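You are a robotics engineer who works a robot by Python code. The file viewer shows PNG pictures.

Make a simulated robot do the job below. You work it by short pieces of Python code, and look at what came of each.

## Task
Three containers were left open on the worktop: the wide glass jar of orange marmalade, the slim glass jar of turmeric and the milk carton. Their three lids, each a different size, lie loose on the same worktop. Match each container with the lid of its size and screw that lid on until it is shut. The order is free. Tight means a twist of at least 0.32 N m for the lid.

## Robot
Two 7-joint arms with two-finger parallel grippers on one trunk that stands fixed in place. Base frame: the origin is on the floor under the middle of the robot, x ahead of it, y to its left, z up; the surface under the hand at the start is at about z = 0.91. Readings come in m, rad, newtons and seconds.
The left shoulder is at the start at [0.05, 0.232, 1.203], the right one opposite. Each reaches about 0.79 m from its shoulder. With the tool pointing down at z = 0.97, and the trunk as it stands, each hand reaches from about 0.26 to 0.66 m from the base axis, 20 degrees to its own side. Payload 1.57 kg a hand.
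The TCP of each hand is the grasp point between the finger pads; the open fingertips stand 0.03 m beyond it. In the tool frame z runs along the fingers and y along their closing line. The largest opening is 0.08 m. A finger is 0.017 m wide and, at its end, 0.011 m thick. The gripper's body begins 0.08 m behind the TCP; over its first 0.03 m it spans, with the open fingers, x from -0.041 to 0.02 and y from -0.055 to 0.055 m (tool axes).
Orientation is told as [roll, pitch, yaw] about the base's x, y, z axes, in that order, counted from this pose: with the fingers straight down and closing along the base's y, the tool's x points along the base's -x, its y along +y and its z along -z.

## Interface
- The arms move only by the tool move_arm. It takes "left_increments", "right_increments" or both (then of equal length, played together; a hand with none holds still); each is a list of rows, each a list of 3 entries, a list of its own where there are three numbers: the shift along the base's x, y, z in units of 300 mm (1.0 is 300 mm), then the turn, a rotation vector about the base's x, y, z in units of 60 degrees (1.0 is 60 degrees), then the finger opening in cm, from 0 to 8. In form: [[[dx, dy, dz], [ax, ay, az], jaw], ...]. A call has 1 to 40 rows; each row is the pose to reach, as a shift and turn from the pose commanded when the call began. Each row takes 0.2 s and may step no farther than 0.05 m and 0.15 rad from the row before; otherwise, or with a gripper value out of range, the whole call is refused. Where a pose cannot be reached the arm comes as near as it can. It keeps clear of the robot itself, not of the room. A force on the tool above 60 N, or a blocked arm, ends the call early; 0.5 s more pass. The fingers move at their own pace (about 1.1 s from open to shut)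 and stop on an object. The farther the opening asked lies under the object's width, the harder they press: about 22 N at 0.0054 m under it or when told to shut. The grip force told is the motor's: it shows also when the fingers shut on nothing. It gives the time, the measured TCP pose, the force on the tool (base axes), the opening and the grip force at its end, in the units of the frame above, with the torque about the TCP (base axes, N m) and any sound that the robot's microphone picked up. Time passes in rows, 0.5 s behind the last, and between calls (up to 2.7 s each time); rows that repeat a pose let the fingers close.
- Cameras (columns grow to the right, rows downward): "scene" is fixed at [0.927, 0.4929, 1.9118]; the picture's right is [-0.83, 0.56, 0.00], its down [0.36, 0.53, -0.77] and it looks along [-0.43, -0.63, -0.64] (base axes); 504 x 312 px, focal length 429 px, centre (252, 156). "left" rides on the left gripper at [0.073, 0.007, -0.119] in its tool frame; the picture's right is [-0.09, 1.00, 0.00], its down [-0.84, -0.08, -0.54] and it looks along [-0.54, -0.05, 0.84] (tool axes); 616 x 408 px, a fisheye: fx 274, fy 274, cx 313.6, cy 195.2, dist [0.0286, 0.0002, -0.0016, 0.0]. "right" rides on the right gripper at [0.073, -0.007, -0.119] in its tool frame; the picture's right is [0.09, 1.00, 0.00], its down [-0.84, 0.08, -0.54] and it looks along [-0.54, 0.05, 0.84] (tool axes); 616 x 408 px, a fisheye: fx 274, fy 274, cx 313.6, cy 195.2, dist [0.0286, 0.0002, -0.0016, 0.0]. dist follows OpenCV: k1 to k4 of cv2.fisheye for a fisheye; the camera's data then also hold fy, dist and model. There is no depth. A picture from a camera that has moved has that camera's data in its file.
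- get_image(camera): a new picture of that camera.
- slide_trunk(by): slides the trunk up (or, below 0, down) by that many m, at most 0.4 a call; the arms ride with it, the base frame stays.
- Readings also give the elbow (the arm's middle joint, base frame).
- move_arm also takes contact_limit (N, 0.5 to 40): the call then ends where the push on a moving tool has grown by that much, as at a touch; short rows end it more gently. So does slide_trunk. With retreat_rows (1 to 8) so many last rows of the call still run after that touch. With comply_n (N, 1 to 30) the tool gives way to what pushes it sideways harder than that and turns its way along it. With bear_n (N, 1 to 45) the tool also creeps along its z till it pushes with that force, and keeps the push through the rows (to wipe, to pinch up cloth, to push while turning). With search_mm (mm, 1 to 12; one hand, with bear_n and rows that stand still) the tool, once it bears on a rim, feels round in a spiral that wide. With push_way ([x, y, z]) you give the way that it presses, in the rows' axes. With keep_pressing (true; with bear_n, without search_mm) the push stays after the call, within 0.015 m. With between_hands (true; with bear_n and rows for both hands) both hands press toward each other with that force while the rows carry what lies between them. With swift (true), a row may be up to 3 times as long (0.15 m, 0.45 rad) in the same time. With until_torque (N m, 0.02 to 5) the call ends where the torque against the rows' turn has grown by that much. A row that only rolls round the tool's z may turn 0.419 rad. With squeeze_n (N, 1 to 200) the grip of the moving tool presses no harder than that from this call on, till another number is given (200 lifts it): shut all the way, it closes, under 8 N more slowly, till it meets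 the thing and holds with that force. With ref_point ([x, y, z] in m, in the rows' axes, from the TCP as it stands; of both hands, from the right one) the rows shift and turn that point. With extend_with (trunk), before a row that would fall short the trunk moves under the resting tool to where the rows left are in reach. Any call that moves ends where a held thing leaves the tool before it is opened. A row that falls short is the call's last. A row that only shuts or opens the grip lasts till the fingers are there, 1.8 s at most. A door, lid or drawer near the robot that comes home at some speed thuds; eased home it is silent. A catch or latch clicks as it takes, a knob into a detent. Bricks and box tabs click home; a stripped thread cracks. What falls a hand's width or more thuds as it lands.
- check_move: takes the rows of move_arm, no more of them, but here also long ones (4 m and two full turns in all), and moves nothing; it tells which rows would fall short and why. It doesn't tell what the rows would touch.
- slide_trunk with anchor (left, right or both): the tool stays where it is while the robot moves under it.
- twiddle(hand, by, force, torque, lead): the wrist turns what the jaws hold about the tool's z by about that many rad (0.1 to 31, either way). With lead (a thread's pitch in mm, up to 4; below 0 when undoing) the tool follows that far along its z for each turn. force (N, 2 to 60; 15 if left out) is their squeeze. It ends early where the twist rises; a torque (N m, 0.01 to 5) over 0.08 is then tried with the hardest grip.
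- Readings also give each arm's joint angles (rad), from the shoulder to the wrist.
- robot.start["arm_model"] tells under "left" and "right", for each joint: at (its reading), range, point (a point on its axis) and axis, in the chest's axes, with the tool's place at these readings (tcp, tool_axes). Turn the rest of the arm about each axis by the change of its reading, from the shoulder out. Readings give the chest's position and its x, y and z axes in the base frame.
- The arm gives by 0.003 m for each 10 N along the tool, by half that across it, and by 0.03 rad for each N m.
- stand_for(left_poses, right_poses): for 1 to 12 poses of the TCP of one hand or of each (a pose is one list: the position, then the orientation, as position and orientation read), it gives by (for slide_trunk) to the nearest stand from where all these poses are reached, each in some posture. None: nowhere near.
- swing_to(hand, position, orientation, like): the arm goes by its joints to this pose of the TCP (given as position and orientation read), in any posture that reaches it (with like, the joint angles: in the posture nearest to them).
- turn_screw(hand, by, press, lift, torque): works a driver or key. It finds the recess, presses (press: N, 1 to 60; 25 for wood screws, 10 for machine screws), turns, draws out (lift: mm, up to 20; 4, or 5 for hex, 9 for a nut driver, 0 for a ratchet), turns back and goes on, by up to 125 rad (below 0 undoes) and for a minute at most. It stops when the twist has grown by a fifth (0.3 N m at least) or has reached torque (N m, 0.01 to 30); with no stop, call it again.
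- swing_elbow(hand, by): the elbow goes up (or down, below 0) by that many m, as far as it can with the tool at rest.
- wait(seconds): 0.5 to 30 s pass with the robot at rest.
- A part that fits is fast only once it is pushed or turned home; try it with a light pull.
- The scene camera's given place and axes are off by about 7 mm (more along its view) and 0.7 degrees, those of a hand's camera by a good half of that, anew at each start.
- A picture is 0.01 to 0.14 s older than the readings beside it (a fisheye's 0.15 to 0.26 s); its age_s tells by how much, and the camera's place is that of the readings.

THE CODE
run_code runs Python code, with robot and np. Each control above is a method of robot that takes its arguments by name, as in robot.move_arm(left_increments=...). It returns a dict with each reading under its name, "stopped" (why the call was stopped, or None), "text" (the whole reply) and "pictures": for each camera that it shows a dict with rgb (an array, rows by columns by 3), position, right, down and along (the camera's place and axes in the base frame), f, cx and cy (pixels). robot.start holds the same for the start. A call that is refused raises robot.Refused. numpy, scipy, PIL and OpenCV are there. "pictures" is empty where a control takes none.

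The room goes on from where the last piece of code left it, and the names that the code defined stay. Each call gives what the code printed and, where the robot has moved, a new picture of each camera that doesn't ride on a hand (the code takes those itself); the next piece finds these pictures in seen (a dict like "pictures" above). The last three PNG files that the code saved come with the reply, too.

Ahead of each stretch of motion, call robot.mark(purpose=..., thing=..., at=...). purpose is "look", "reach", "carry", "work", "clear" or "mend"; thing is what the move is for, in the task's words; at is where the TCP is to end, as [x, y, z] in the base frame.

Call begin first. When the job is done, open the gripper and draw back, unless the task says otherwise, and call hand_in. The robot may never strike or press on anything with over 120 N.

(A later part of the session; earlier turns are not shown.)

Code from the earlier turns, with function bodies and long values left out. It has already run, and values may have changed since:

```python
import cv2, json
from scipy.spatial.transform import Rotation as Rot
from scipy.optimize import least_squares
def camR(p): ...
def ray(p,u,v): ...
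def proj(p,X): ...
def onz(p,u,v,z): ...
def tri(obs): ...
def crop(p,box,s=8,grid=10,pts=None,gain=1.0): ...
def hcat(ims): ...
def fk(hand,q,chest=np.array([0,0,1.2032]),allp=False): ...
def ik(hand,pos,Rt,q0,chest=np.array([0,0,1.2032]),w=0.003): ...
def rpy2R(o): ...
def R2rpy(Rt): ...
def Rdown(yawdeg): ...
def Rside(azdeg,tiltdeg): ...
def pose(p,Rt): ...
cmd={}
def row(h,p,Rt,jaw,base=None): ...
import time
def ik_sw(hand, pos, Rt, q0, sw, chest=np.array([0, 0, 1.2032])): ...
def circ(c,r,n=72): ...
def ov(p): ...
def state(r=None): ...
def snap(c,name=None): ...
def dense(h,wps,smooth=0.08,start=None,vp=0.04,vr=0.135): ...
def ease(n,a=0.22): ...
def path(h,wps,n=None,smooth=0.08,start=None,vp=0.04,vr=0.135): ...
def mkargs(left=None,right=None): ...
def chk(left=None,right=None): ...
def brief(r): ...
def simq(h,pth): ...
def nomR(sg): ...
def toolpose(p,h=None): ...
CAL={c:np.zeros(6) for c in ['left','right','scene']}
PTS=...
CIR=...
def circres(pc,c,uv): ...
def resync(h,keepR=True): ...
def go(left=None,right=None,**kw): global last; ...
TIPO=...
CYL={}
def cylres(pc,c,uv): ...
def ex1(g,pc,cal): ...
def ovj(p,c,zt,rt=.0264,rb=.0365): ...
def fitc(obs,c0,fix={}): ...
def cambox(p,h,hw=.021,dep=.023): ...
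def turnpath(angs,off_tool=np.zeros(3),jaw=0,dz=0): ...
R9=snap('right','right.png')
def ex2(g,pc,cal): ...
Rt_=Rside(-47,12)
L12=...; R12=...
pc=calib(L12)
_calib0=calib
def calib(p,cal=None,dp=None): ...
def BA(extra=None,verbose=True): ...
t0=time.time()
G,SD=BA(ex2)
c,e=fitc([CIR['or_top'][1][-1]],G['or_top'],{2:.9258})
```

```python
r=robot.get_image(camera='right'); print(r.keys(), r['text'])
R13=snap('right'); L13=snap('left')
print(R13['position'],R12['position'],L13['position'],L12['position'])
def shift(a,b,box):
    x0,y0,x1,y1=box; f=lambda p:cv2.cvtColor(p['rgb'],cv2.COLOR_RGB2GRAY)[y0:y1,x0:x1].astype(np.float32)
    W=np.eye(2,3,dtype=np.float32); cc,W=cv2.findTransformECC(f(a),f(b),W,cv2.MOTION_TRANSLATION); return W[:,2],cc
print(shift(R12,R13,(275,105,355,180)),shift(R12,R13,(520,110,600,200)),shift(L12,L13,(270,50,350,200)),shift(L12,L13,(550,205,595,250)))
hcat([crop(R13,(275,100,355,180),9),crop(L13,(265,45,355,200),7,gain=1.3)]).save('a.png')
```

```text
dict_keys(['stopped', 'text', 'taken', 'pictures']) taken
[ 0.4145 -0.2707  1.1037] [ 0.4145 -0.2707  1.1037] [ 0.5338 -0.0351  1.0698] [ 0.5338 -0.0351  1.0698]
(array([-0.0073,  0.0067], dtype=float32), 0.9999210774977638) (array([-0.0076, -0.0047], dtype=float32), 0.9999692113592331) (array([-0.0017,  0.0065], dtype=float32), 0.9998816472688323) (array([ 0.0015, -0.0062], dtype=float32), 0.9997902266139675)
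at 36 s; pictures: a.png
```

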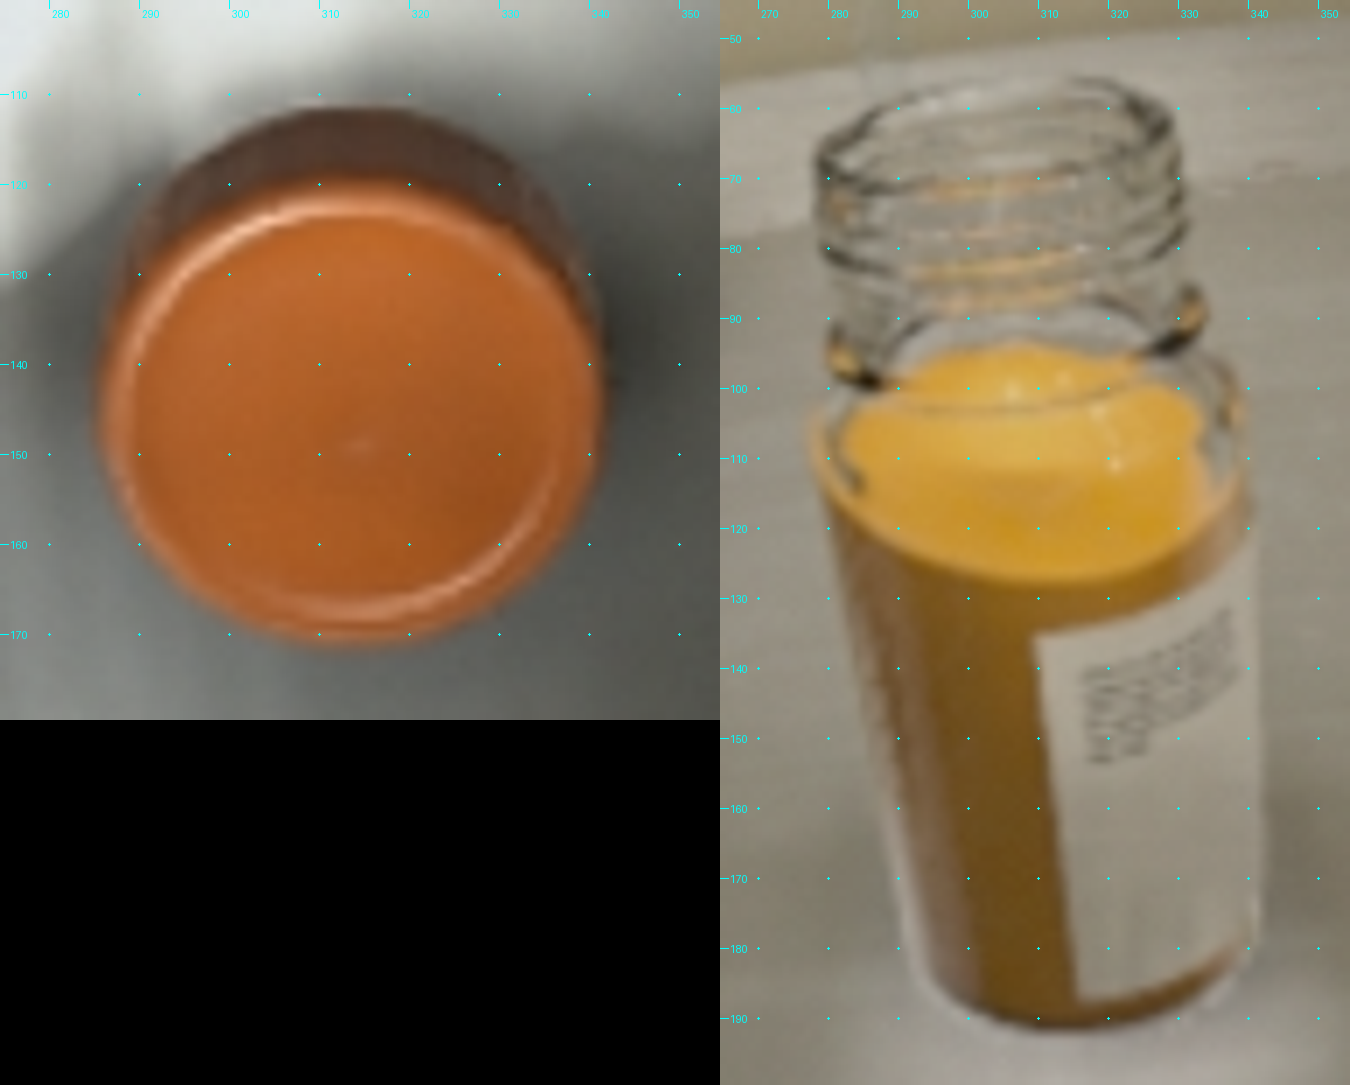

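```python
PTS['orange']=[o for o in PTS['orange'] if o[0] is not R9]
for k in ('or_top','or_bot'): CIR[k]=(CIR[k][0],[o for o in CIR[k][1] if o[0] is not R9])
G,SD=BA(ex2,False); print(G['or_top'],G['turm'],G['turm_top'],G['green'],G['spout'],R12['dp'])
def ease(n,a=0.22):
    t=np.linspace(0,1,1001); v=np.minimum(1,np.minimum(t/a,(1-t)/a)); v=np.where(t>.5,v*v*(3-2*v),v); s=np.cumsum(v); s=(s-s[0])/(s[-1]-s[0])
    return np.interp(np.arange(1,n+1)/n,t,s)
po=np.r_[G['or_top'][:2]-.5*R12['dp'][:2],.9422]; pt=np.r_[G['turm'][:2],.96]; print(po)
pr=path('right',[(po,Rdown(232),5.0)],n=7)
pl=path('left',[(pt-.003*Rt_[:,2],Rt_,6.0)],n=7)
if np.linalg.norm(po[:2]-[.3593,-.3185])<.0015 and chk(pl,pr): go(pl,pr)
R14=snap('right'); L14=snap('left','left.png')
tp=toolpose(R14)[0]; print(tp,toolpose(L14)[0]-cmd['left'][0])
crop(R14,(255,115,385,215),10,10,[(proj(calib(R14),circ([tp[0],tp[1],.9257],.0192,36)),'blue'),(proj(calib(R14),circ([tp[0],tp[1],.9095],.0196,36)),'lime')]).save('a.png')
```

```text
left [-0.0002  0.0033  0.0018 -0.0073  0.0037  0.0086  0.0028 -0.0021 -0.001  -0.0006] [0.0003 0.0005 0.0009 0.0032 0.0031 0.0015 0.0031 0.0025 0.003  0.0027]
right [-0.0018 -0.0029  0.0068 -0.0009  0.0015  0.0009  0.0018  0.0024 -0.0005 -0.0005] [0.0003 0.0005 0.0009 0.003  0.003  0.0015 0.0033 0.0025 0.003  0.0026]
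scene [-0.0016  0.0006  0.006  -0.0068 -0.0019  0.004   0.011  -0.      0.0005 -0.002 ] [0.0044 0.0043 0.0089 0.0046 0.0045 0.0045 0.0075 0.0084 0.0056 0.0058]
dp [0.0004 0.0002 0.0011 0.0006 0.0005 0.0007]
[ 0.3602 -0.3179  0.9271  0.019 ] [ 0.6574 -0.159   0.0218] [ 0.6574 -0.1588  1.0093  0.0157] [ 0.4453 -0.2328  0.9204] [ 0.5071 -0.4961  1.1426] [ 0.0003 -0.0004  0.0001 -0.0004 -0.0001  0.0001]
[ 0.36   -0.3177  0.9422]
check: every row is in reach
t 38.5 stopped: None chest [-0.0009, -0.0005, 1.2046]
  left [0.6554, -0.1577, 0.9606] [0.007, 1.359, 2.33] F [0.6, -0.5, -0.7] T [0.0, -0.03, 0.0] w 0.061 0.1 q [1.005, -0.145, -1.122, 0.677, 1.606, -0.103, 2.349]
  right [0.3606, -0.3185, 0.9418] [-0.002, -0.004, -2.236] F [0.4, 1.3, -0.1] T [0.02, 0.0, -0.01] w 0.0502 0.0 q [1.813, 1.255, -2.039, 2.086, -1.621, 1.33, -0.087]
  * left joints allow a turn about the tool's z of : [5.411, -1.571]
  * right joints allow a turn about the tool's z of : [2.967, -2.793]
[ 0.3599 -0.3181  0.9419] [-0.0006 -0.0005 -0.0002]
at 39 s; pictures: scene, left.png, a.png
```

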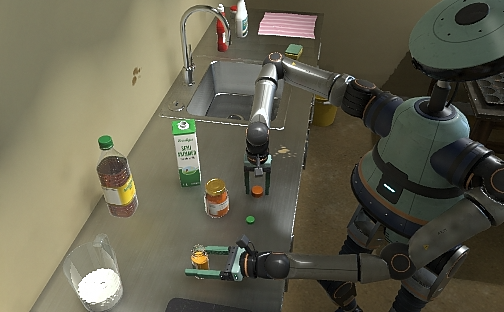

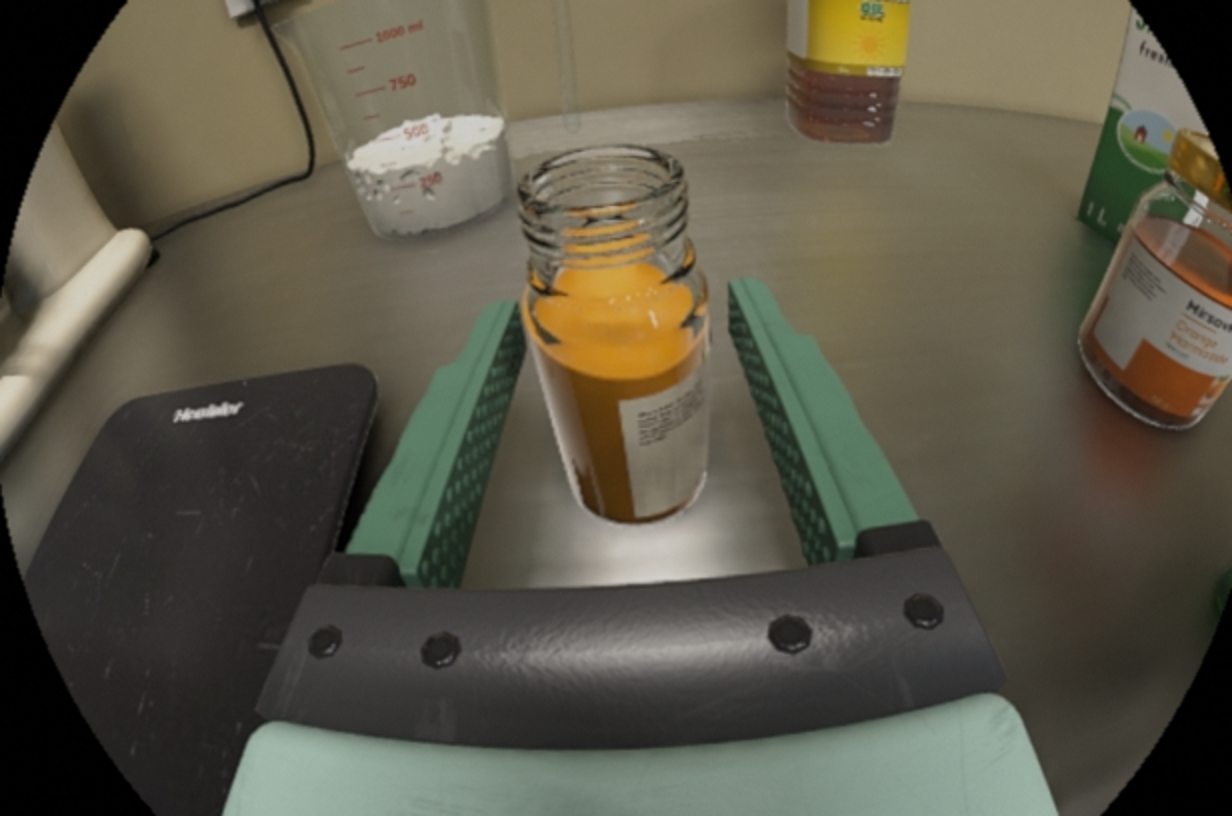

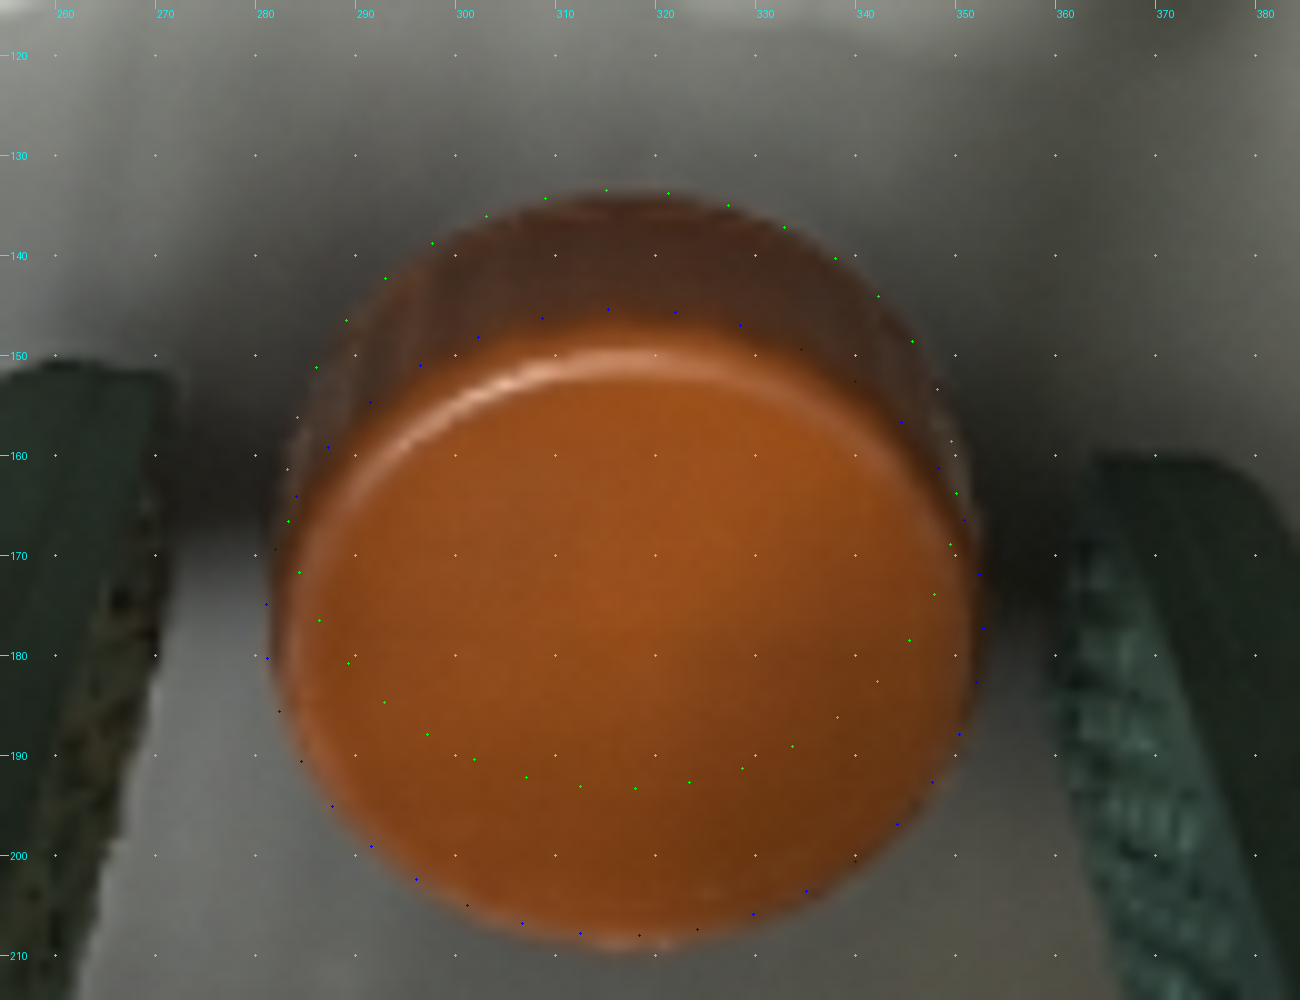

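```python
go([(cmd['left'][0],cmd['left'][1],0)],[(cmd['right'][0],cmd['right'][1],0)])
R15=snap('right'); L15=snap('left')
pt2=np.array([.6147,-.1645,.96]); dl=pt2-pt; print(np.linalg.norm(dl))
l0=cmd['left'][0]; p0=cmd['right'][0]
pl=path('left',[(l0+.1*dl+[0,0,.006],Rt_,0),(l0+.9*dl+[0,0,.006],Rt_,0),(l0+dl,Rt_,0)],n=11,smooth=.05)
pr=path('right',[(p0+[0.01,0.006,.09],Rdown(255),0),([.47,-.25,1.08],Rdown(300),0),([.595,-.177,1.072],Rdown(350),0),([pt2[0],pt2[1],1.053],Rdown(358),0)],n=22,smooth=.04)
chk(pl,pr)
chk(right=[pr[7],pr[14],pr[-1]]+[(np.r_[pt2[:2],1.03],Rdown(358),0)])
print(shift(L14,L15,(255,65,350,130)))
```

```text
t 39.7 stopped: None chest [-0.0009, -0.0005, 1.2046]
  left [0.6559, -0.1572, 0.9611] [0.004, 1.36, 2.327] F [-0.5, 0.9, -0.3] T [0.0, -0.03, 0.05] w 0.0418 22.0 q [1.005, -0.145, -1.117, 0.677, 1.613, -0.105, 2.337]
  right [0.3605, -0.3186, 0.9418] [-0.002, -0.004, -2.236] F [-0.3, -0.5, 0.7] T [-0.04, 0.0, 0.0] w 0.0383 22.4 q [1.813, 1.255, -2.039, 2.086, -1.621, 1.33, -0.087]
  * left_mean force : [-0.12, -0.05, 0.16]
  * right_mean force : [-0.2, 0.0, -0.09]
  * left joints allow a turn about the tool's z of : [5.411, -1.571]
  * right joints allow a turn about the tool's z of : [2.967, -2.793]
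0.043104574877518745
check: every row is in reach
check: every row is in reach
(array([1.0147, 2.2068], dtype=float32), 0.9594398290437313)
at 40 s; pictures: scene
```

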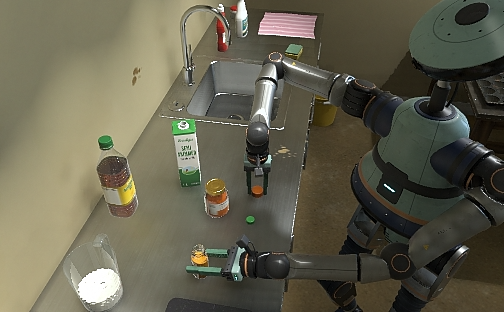

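```python
robot.mark(purpose='carry',thing='orange lid onto the turmeric jar',at=[pt2[0],pt2[1],1.033])
go(pl,pr)
R16=snap('right','right.png'); L16=snap('left')
tp=toolpose(R16)[0]; print(tp,toolpose(L16)[0]-cmd['left'][0],Rot.from_matrix(toolpose(L16)[1]@toolpose(L14)[1].T).as_rotvec())
pc=calib(L16)
hcat([crop(L16,(225,5,375,190),6,10,[(proj(pc,circ(tp+[0,0,-.032],.0196,48)),'lime'),(proj(pc,circ(tp+[0,0,-.0155],.019,48)),'cyan'),(proj(pc,circ(np.r_[pt2[:2],1.0093],.0157,48)),'red'),(proj(pc,circ(pt2,.0218,48)),'blue')],gain=1.3),
crop(L14,(240,5,375,190),6,10,[(proj(calib(L14),circ(np.r_[pt[:2],1.0093],.0157,48)),'red'),(proj(calib(L14),circ(pt,.0218,48)),'blue')],gain=1.3)]).save('a.png')
```

```text
t 44.3 stopped: None chest [-0.0009, -0.0005, 1.2045]
  left [0.6123, -0.1631, 0.9608] [0.004, 1.36, 2.327] F [0.7, 0.7, 0.2] T [0.04, 0.0, -0.01] w 0.0418 21.8 q [0.763, -0.129, -0.84, 1.005, 0.653, -0.281, 2.957]
  right [0.6145, -0.1655, 1.0532] [-0.003, -0.004, -0.036] F [-0.2, -0.4, 0.0] T [0.03, 0.0, -0.01] w 0.0383 22.2 q [1.719, 0.134, -1.751, 0.52, -1.363, 1.618, -2.726]
  * left joints allow a turn about the tool's z of : [6.283, 0.0]
  * right joints allow a turn about the tool's z of : [5.76, -0.175]
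[ 0.614  -0.1653  1.0528] [-0.0007 -0.0002  0.    ] [-0.0001 -0.0007  0.0004]
at 44 s; pictures: scene, right.png, a.png
```

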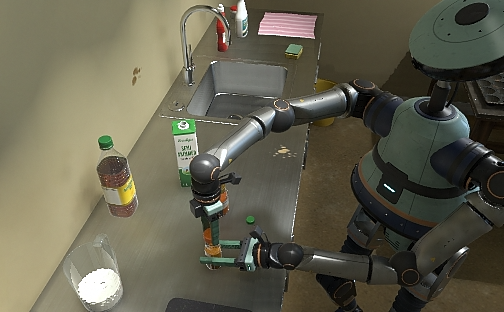

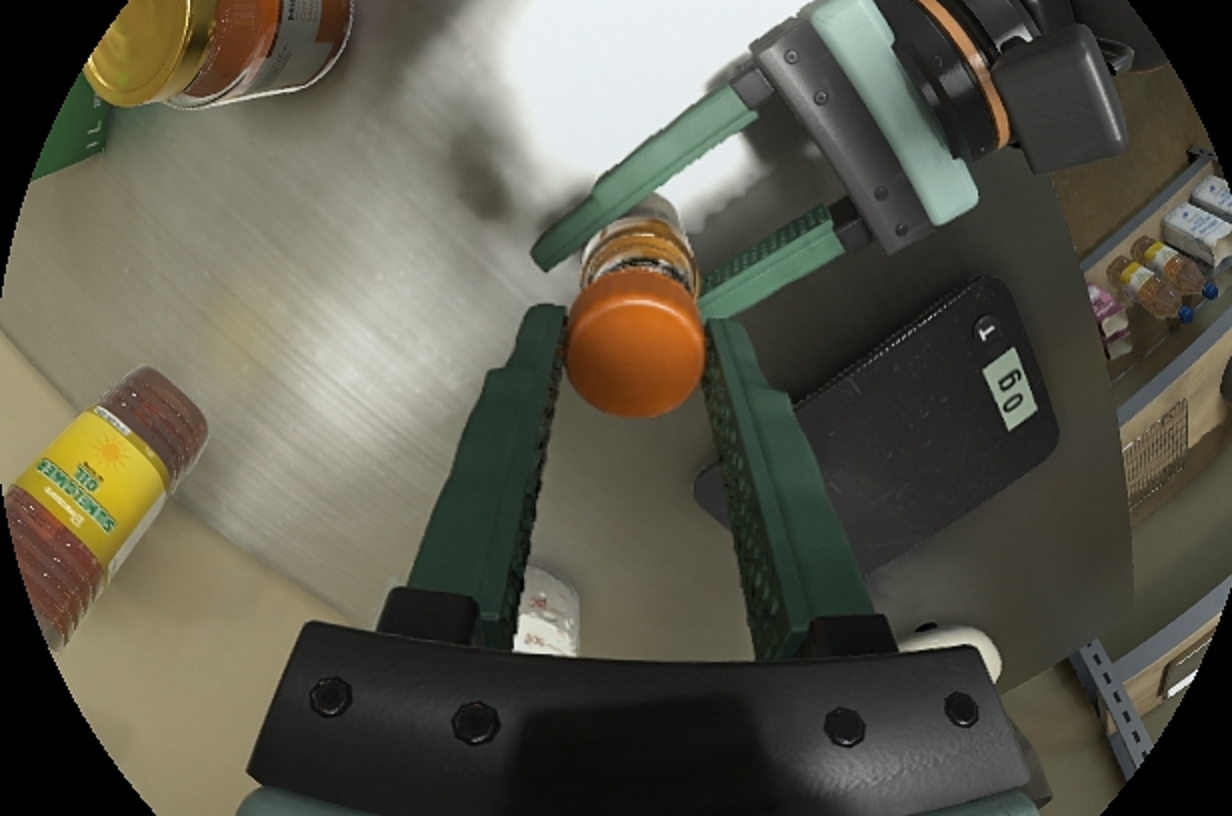

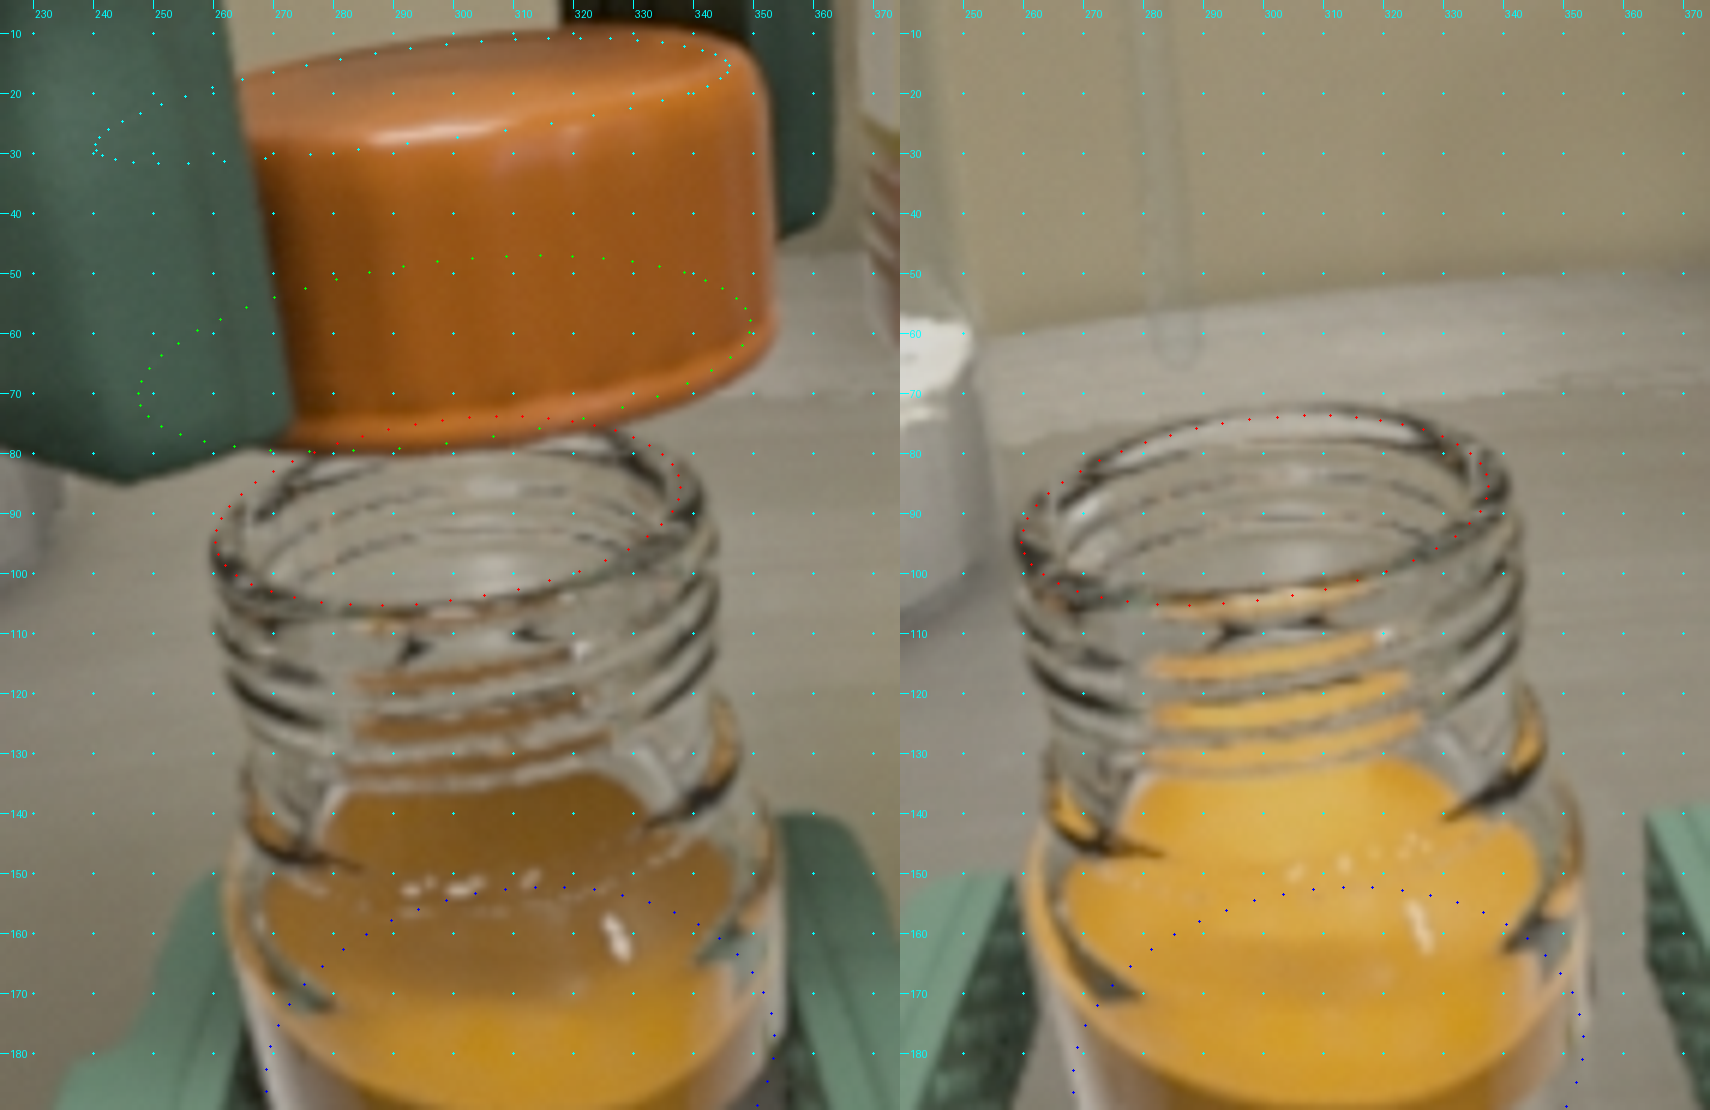

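```python
cj,e=fitc([(L16,[(260.8,96),(264,88),(272,81.7),(333,79.5),(339.3,85),(338.5,91),(330,97),(316,101.8),(300,105),(282,105.8),(268,103)])],np.r_[pt2[:2],1.0093,.0157],{2:1.0093}); print('jar',cj,e)
cj0,e=fitc([(L14,[(259.8,94),(263,86),(272,79.5),(290,74),(310,72.4),(330,77),(338.8,84),(337,90),(330,95),(316,100),(300,103.2),(282,104),(268,101.5)])],np.r_[pt[:2],1.0093,.0157],{2:1.0093}); print('jar before',cj0,e,pt)
cl,e=fitc([(L16,[(353.8,58),(350,65.5),(340,71),(325,75.7),(305,79.2),(288,80.3),(272,79.7)])],np.r_[tp[:2],1.021,.0196],{3:.0199,2:tp[2]-.032}); print('lid',cl,e)
cl2,e=fitc([(L16,[(353.8,58),(350,65.5),(340,71),(325,75.7),(305,79.2),(288,80.3),(272,79.7)])],np.r_[tp[:2],1.021,.0196],{3:.0197}); print('lid',cl2,e)
pc=calib(R16)
crop(R16,(262,90,375,215),10,10,[(proj(pc,circ(tp+[0,0,-.032],.0196,48)),'lime'),(proj(pc,circ(tp+[0,0,-.0155],.019,48)),'cyan'),(proj(pc,circ(cj[:3],.0157,48)),'red'),(proj(pc,circ(np.r_[cj[:2],.977],.0218,48)),'blue')],gain=1.2).save('a.png')
```

```text
jar [ 0.6142 -0.1645  1.0093  0.0159] 0.47081498270888994
jar before [ 0.6583 -0.1601  1.0093  0.0162] 0.4890028737592826 [ 0.6574 -0.159   0.96  ]
lid [ 0.6125 -0.1656  1.0208  0.0199] 0.2256144567318268
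lid [ 0.6132 -0.1668  1.0202  0.0197] 0.134368320342491
at 44 s; pictures: a.png
```

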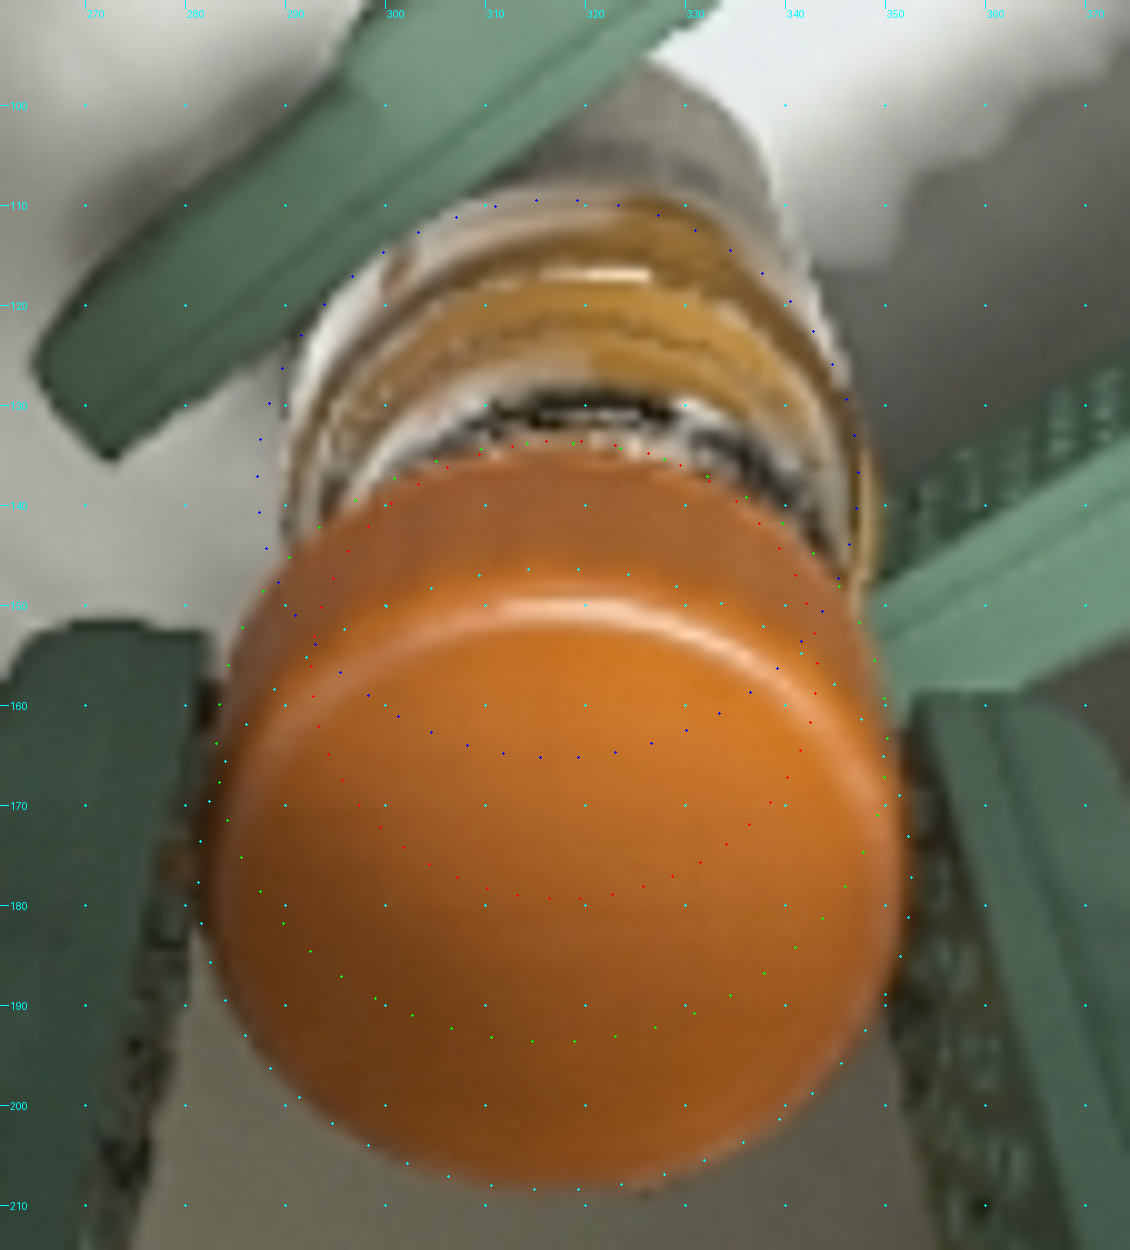

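```python
x,y=cmd['right'][0][:2]+[.0008,.0022]; Rr=Rot.from_rotvec([.002,.002,0]).as_matrix()@cmd['right'][1]
pr=[([x,y,z],Rr,0) for z in [1.050,1.046,1.043]+list(np.arange(1.0412,1.022,-.0018))]
go(right=pr,contact_limit=4)
R17=snap('right'); L17=snap('left')
crop(L17,(205,5,395,270),4,10,gain=1.3).save('a.png'); print(cmd['right'][0],x,y)
```

```text
t 46.1 stopped: stopped in row 6 (right hand): the force on the tool changed by as much as was asked; the commanded pose now lies on the row's line, as far along as the tool got chest [-0.0009, -0.0005, 1.2044]
  left [0.6123, -0.1631, 0.9608] [0.003, 1.36, 2.326] F [0.1, 1.0, 0.6] T [0.02, -0.01, 0.0] w 0.0418 21.9 q [0.763, -0.129, -0.84, 1.005, 0.653, -0.281, 2.957]
  right [0.6143, -0.1629, 1.0422] [-0.001, 0.002, -0.031] F [0.8, 0.0, 1.1] T [-0.01, -0.02, -0.01] w 0.0383 21.9 q [1.7, 0.124, -1.751, 0.506, -1.365, 1.604, -2.737]
  * right joints allow a turn about the tool's z of : [5.76, -0.175]
  * stopped in row 6 (right hand) : the force on the tool changed by as much as was asked; the commanded pose now lies on the row's line, as far along as the tool got
[ 0.6141 -0.1633  1.0423] 0.6155000000000002 -0.16230000000000006
at 46 s; pictures: scene, a.png
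```

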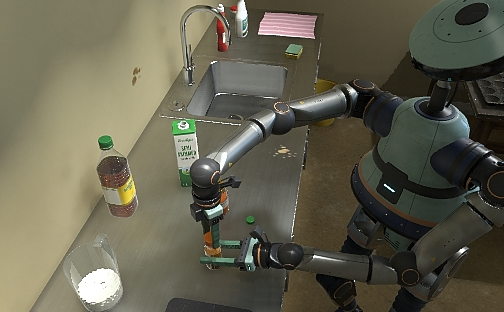

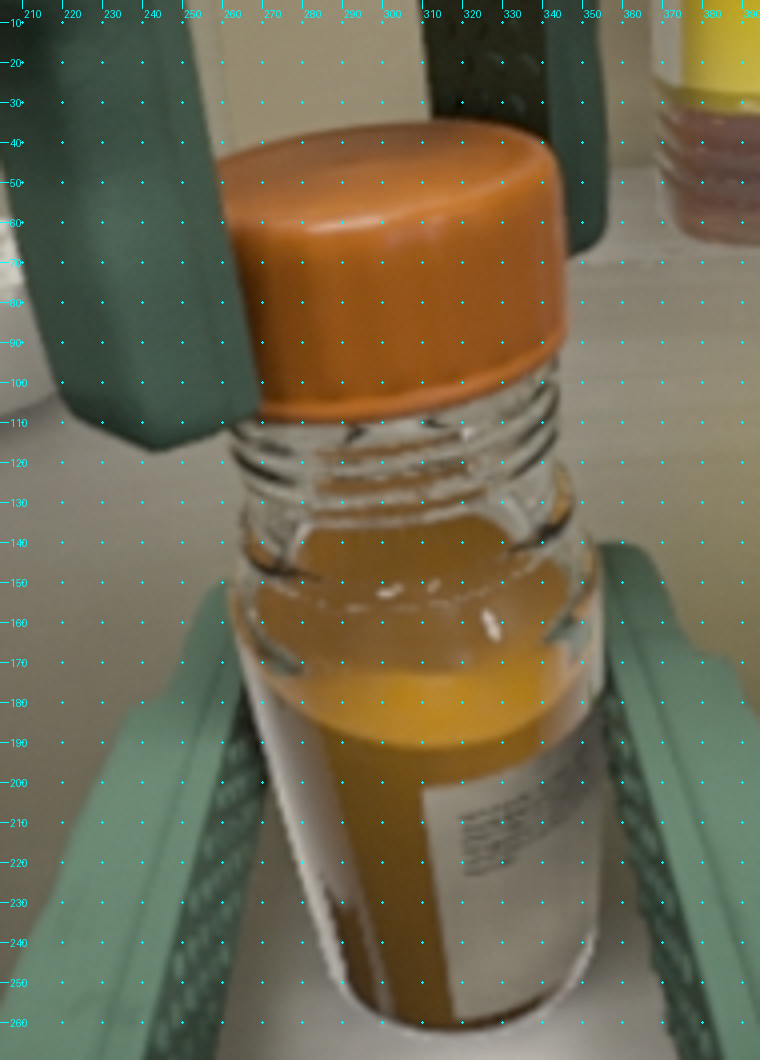

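```python
R18=snap('right'); L18=snap('left')
print(shift(L17,L18,(275,30,360,115)),shift(R17,R18,(285,95,350,132)))
tp=toolpose(R18)[0]; print(tp)
pc=calib(R18)
crop(R18,(262,90,375,215),9,10,[(proj(pc,circ(tp+[0,0,-.032],.0196,48)),'lime'),(proj(pc,circ(tp+[0,0,-.0155],.019,48)),'cyan'),(proj(pc,circ(np.r_[tp[:2],.9905],.0182,48)),'red'),(proj(pc,circ(np.r_[tp[:2],.977],.0218,48)),'blue')],gain=1.2).save('a.png')
pc=calib(L18)
crop(L18,(225,25,375,170),8,10,[(proj(pc,circ(np.r_[cj[:2],tp[2]-.032],.0197,48)),'lime'),(proj(pc,circ(np.r_[cj[:2],tp[2]-.0155],.0193,48)),'cyan'),(proj(pc,circ(cj[:3],.0159,48)),'red'),(proj(pc,circ(np.r_[cj[:2],.9905],.0182,48)),'red'),(proj(pc,circ(np.r_[cj[:2],.977],.0218,48)),'blue')],gain=1.3).save('b.png')
```

```text
(array([0.0028, 0.0042], dtype=float32), 0.9998943678191202) (array([-0.0034, -0.001 ], dtype=float32), 0.9999458613720951)
[ 0.6141 -0.163   1.0422]
at 46 s; pictures: a.png, b.png
```

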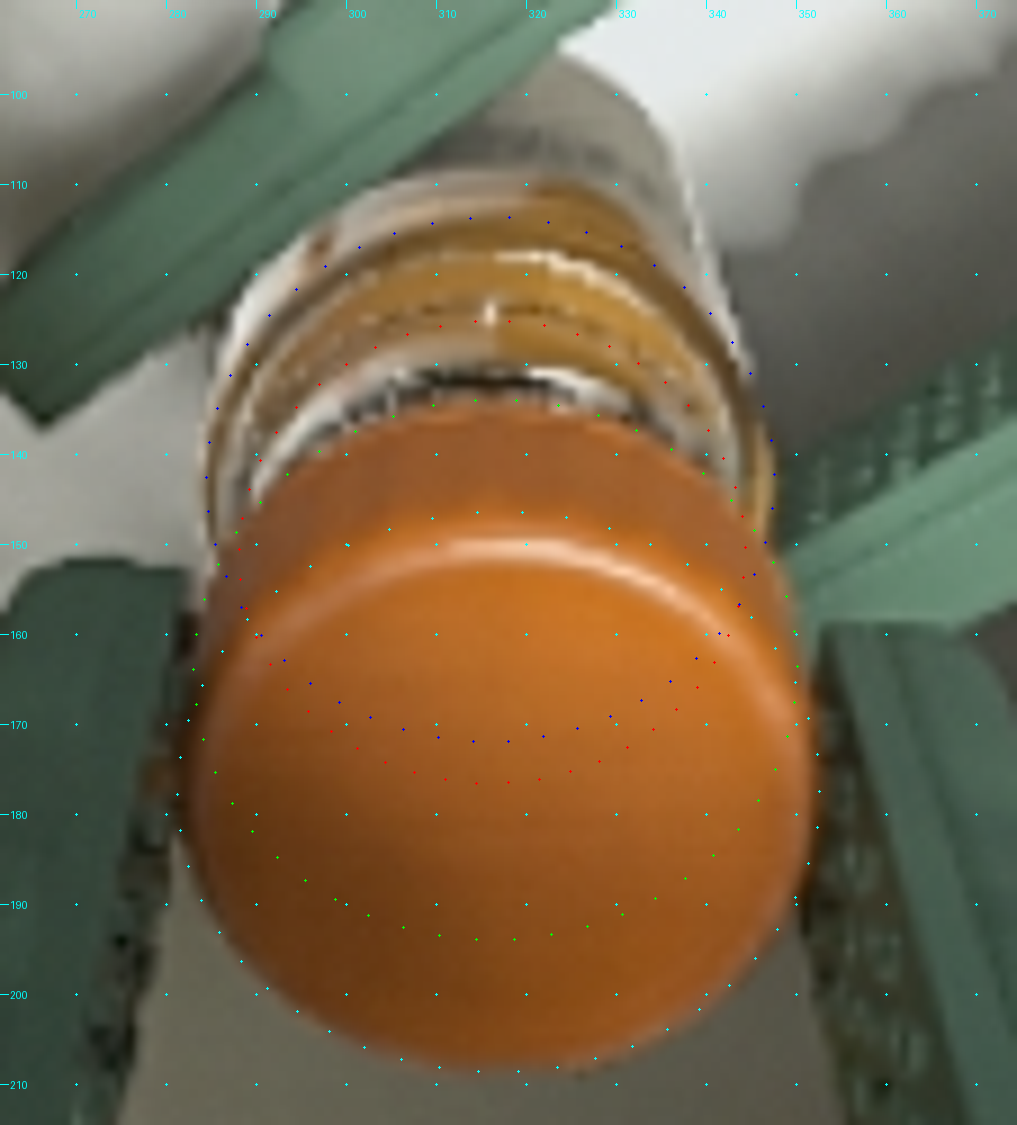

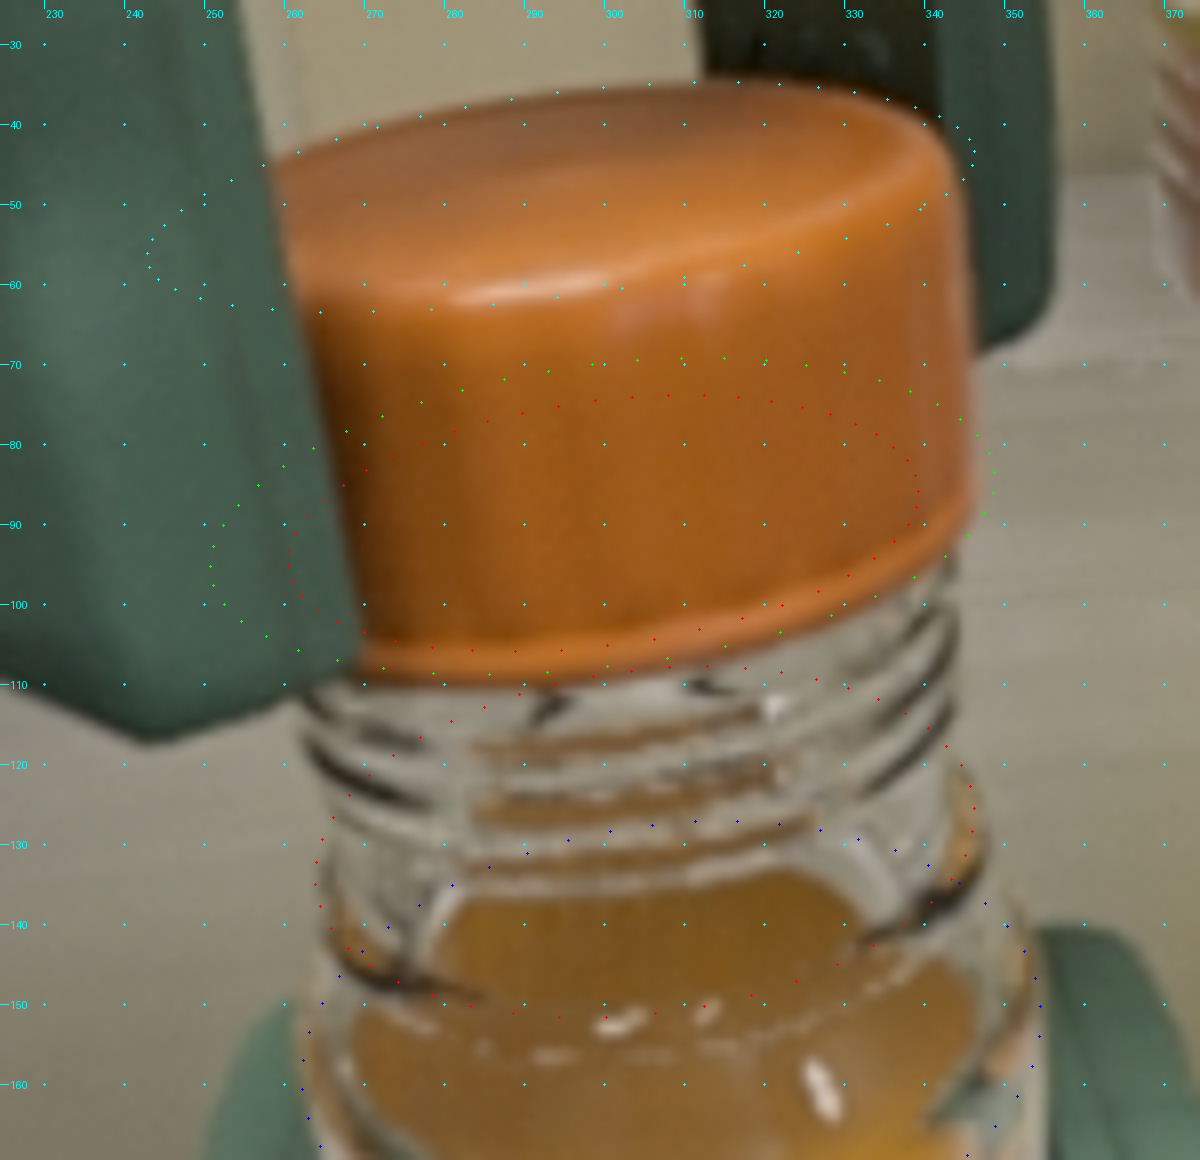

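```python
p0=cmd['right'][0]; x,y=p0[:2]+[-.0012,-.0004]; Rr=cmd['right'][1]
pr=[([x,y,z],Rr,0) for z in [p0[2]+.0002,1.0415]+list(np.arange(1.040,1.022,-.0018))]
go(right=pr,contact_limit=5)
R19=snap('right'); L19=snap('left')
crop(L19,(205,5,395,270),4,10,gain=1.3).save('a.png'); print(cmd['right'][0],x,y)
```

```text
t 48.8 stopped: stopped in row 11 (right hand): the force on the tool changed by as much as was asked; the commanded pose now lies on the row's line, as far along as the tool got chest [-0.0009, -0.0005, 1.2044]
  left [0.6123, -0.1631, 0.9608] [0.002, 1.362, 2.325] F [-0.9, -0.6, 0.4] T [0.0, -0.04, -0.02] w 0.0418 22.1 q [0.763, -0.129, -0.84, 1.005, 0.653, -0.279, 2.955]
  right [0.6134, -0.1639, 1.0299] [-0.001, 0.002, -0.031] F [1.3, 0.3, 0.9] T [-0.02, -0.02, -0.01] w 0.0383 22.0 q [1.682, 0.141, -1.752, 0.543, -1.372, 1.581, -2.719]
  * right joints allow a turn about the tool's z of : [5.76, -0.175]
  * stopped in row 11 (right hand) : the force on the tool changed by as much as was asked; the commanded pose now lies on the row's line, as far along as the tool got
[ 0.613  -0.1637  1.03  ] 0.6128994831016857 -0.16368309373238293
at 49 s; pictures: scene, a.png
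```

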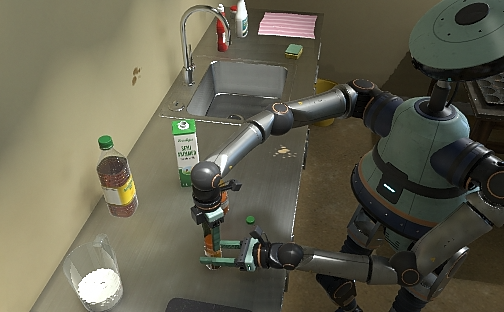

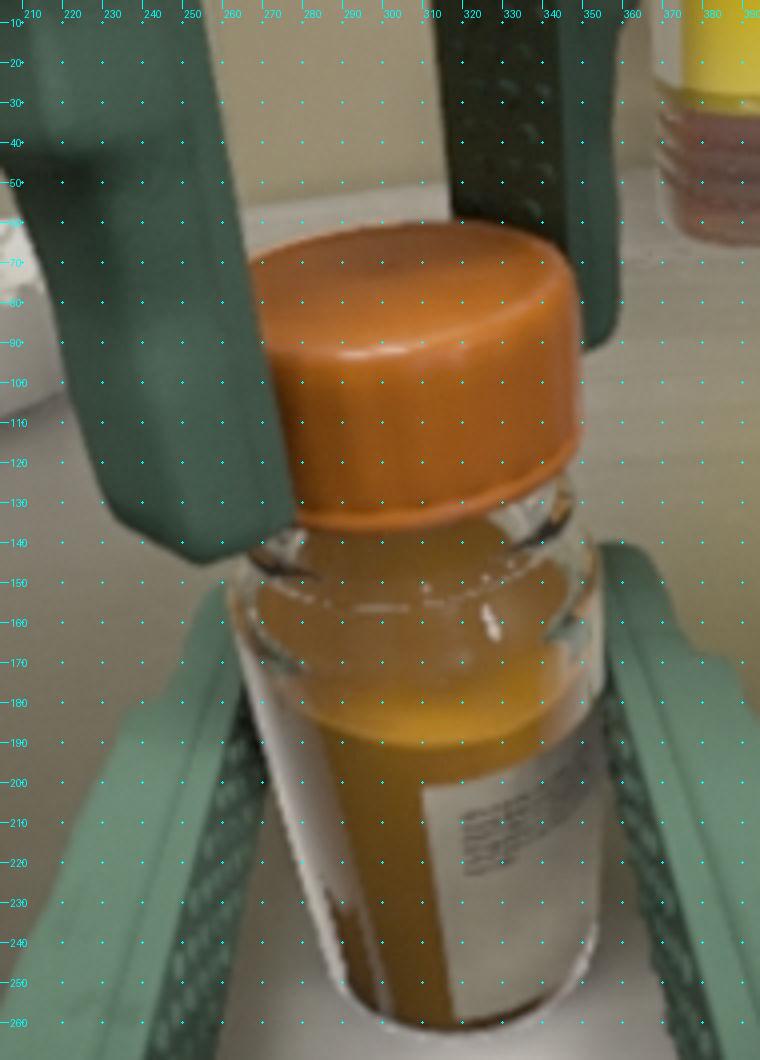

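```python
robot.mark(purpose='work',thing='orange lid on the turmeric jar',at=[.613,-.1637,1.027])
steps=np.r_[.12,.22,[.28]*11,.22,.15,.1,[.066]*24]; print(steps.sum(),len(steps))
go(right=turnpath(np.cumsum(steps)),bear_n=8,until_torque=0.43)
R20=snap('right','right.png'); L20=snap('left')
hcat([crop(L19,(205,5,395,270),4,10,gain=1.3),crop(L20,(205,5,395,270),4,10,gain=1.3)]).save('a.png'); print(cmd['right'][0])
```

```text
5.474000000000002 40
t 56.5 stopped: stopped in row 31 (right hand): the torque grew by the amount asked; the commanded pose is now the measured one chest [-0.0009, -0.0005, 1.2044]
  left [0.6121, -0.1629, 0.9608] [0.01, 1.361, 2.325] F [-0.7, -0.4, -0.6] T [0.03, -0.02, 0.09] w 0.0422 21.9 q [0.77, -0.122, -0.853, 1.005, 0.677, -0.276, 2.948]
  right [0.6139, -0.1638, 1.0278] [0.003, -0.001, 1.514] F [0.5, 0.1, 0.1] T [-0.04, 0.01, -0.09] w 0.0383 22.1 q [1.7, 0.138, -1.84, 0.545, -1.288, 1.553, 2.012]
  * right joints allow a turn about the tool's z of : [1.047, -4.887]
  * stopped in row 31 (right hand) : the torque grew by the amount asked; the commanded pose is now the measured one
[ 0.6132 -0.1638  1.0275]
at 56 s; pictures: scene, right.png, a.png
```

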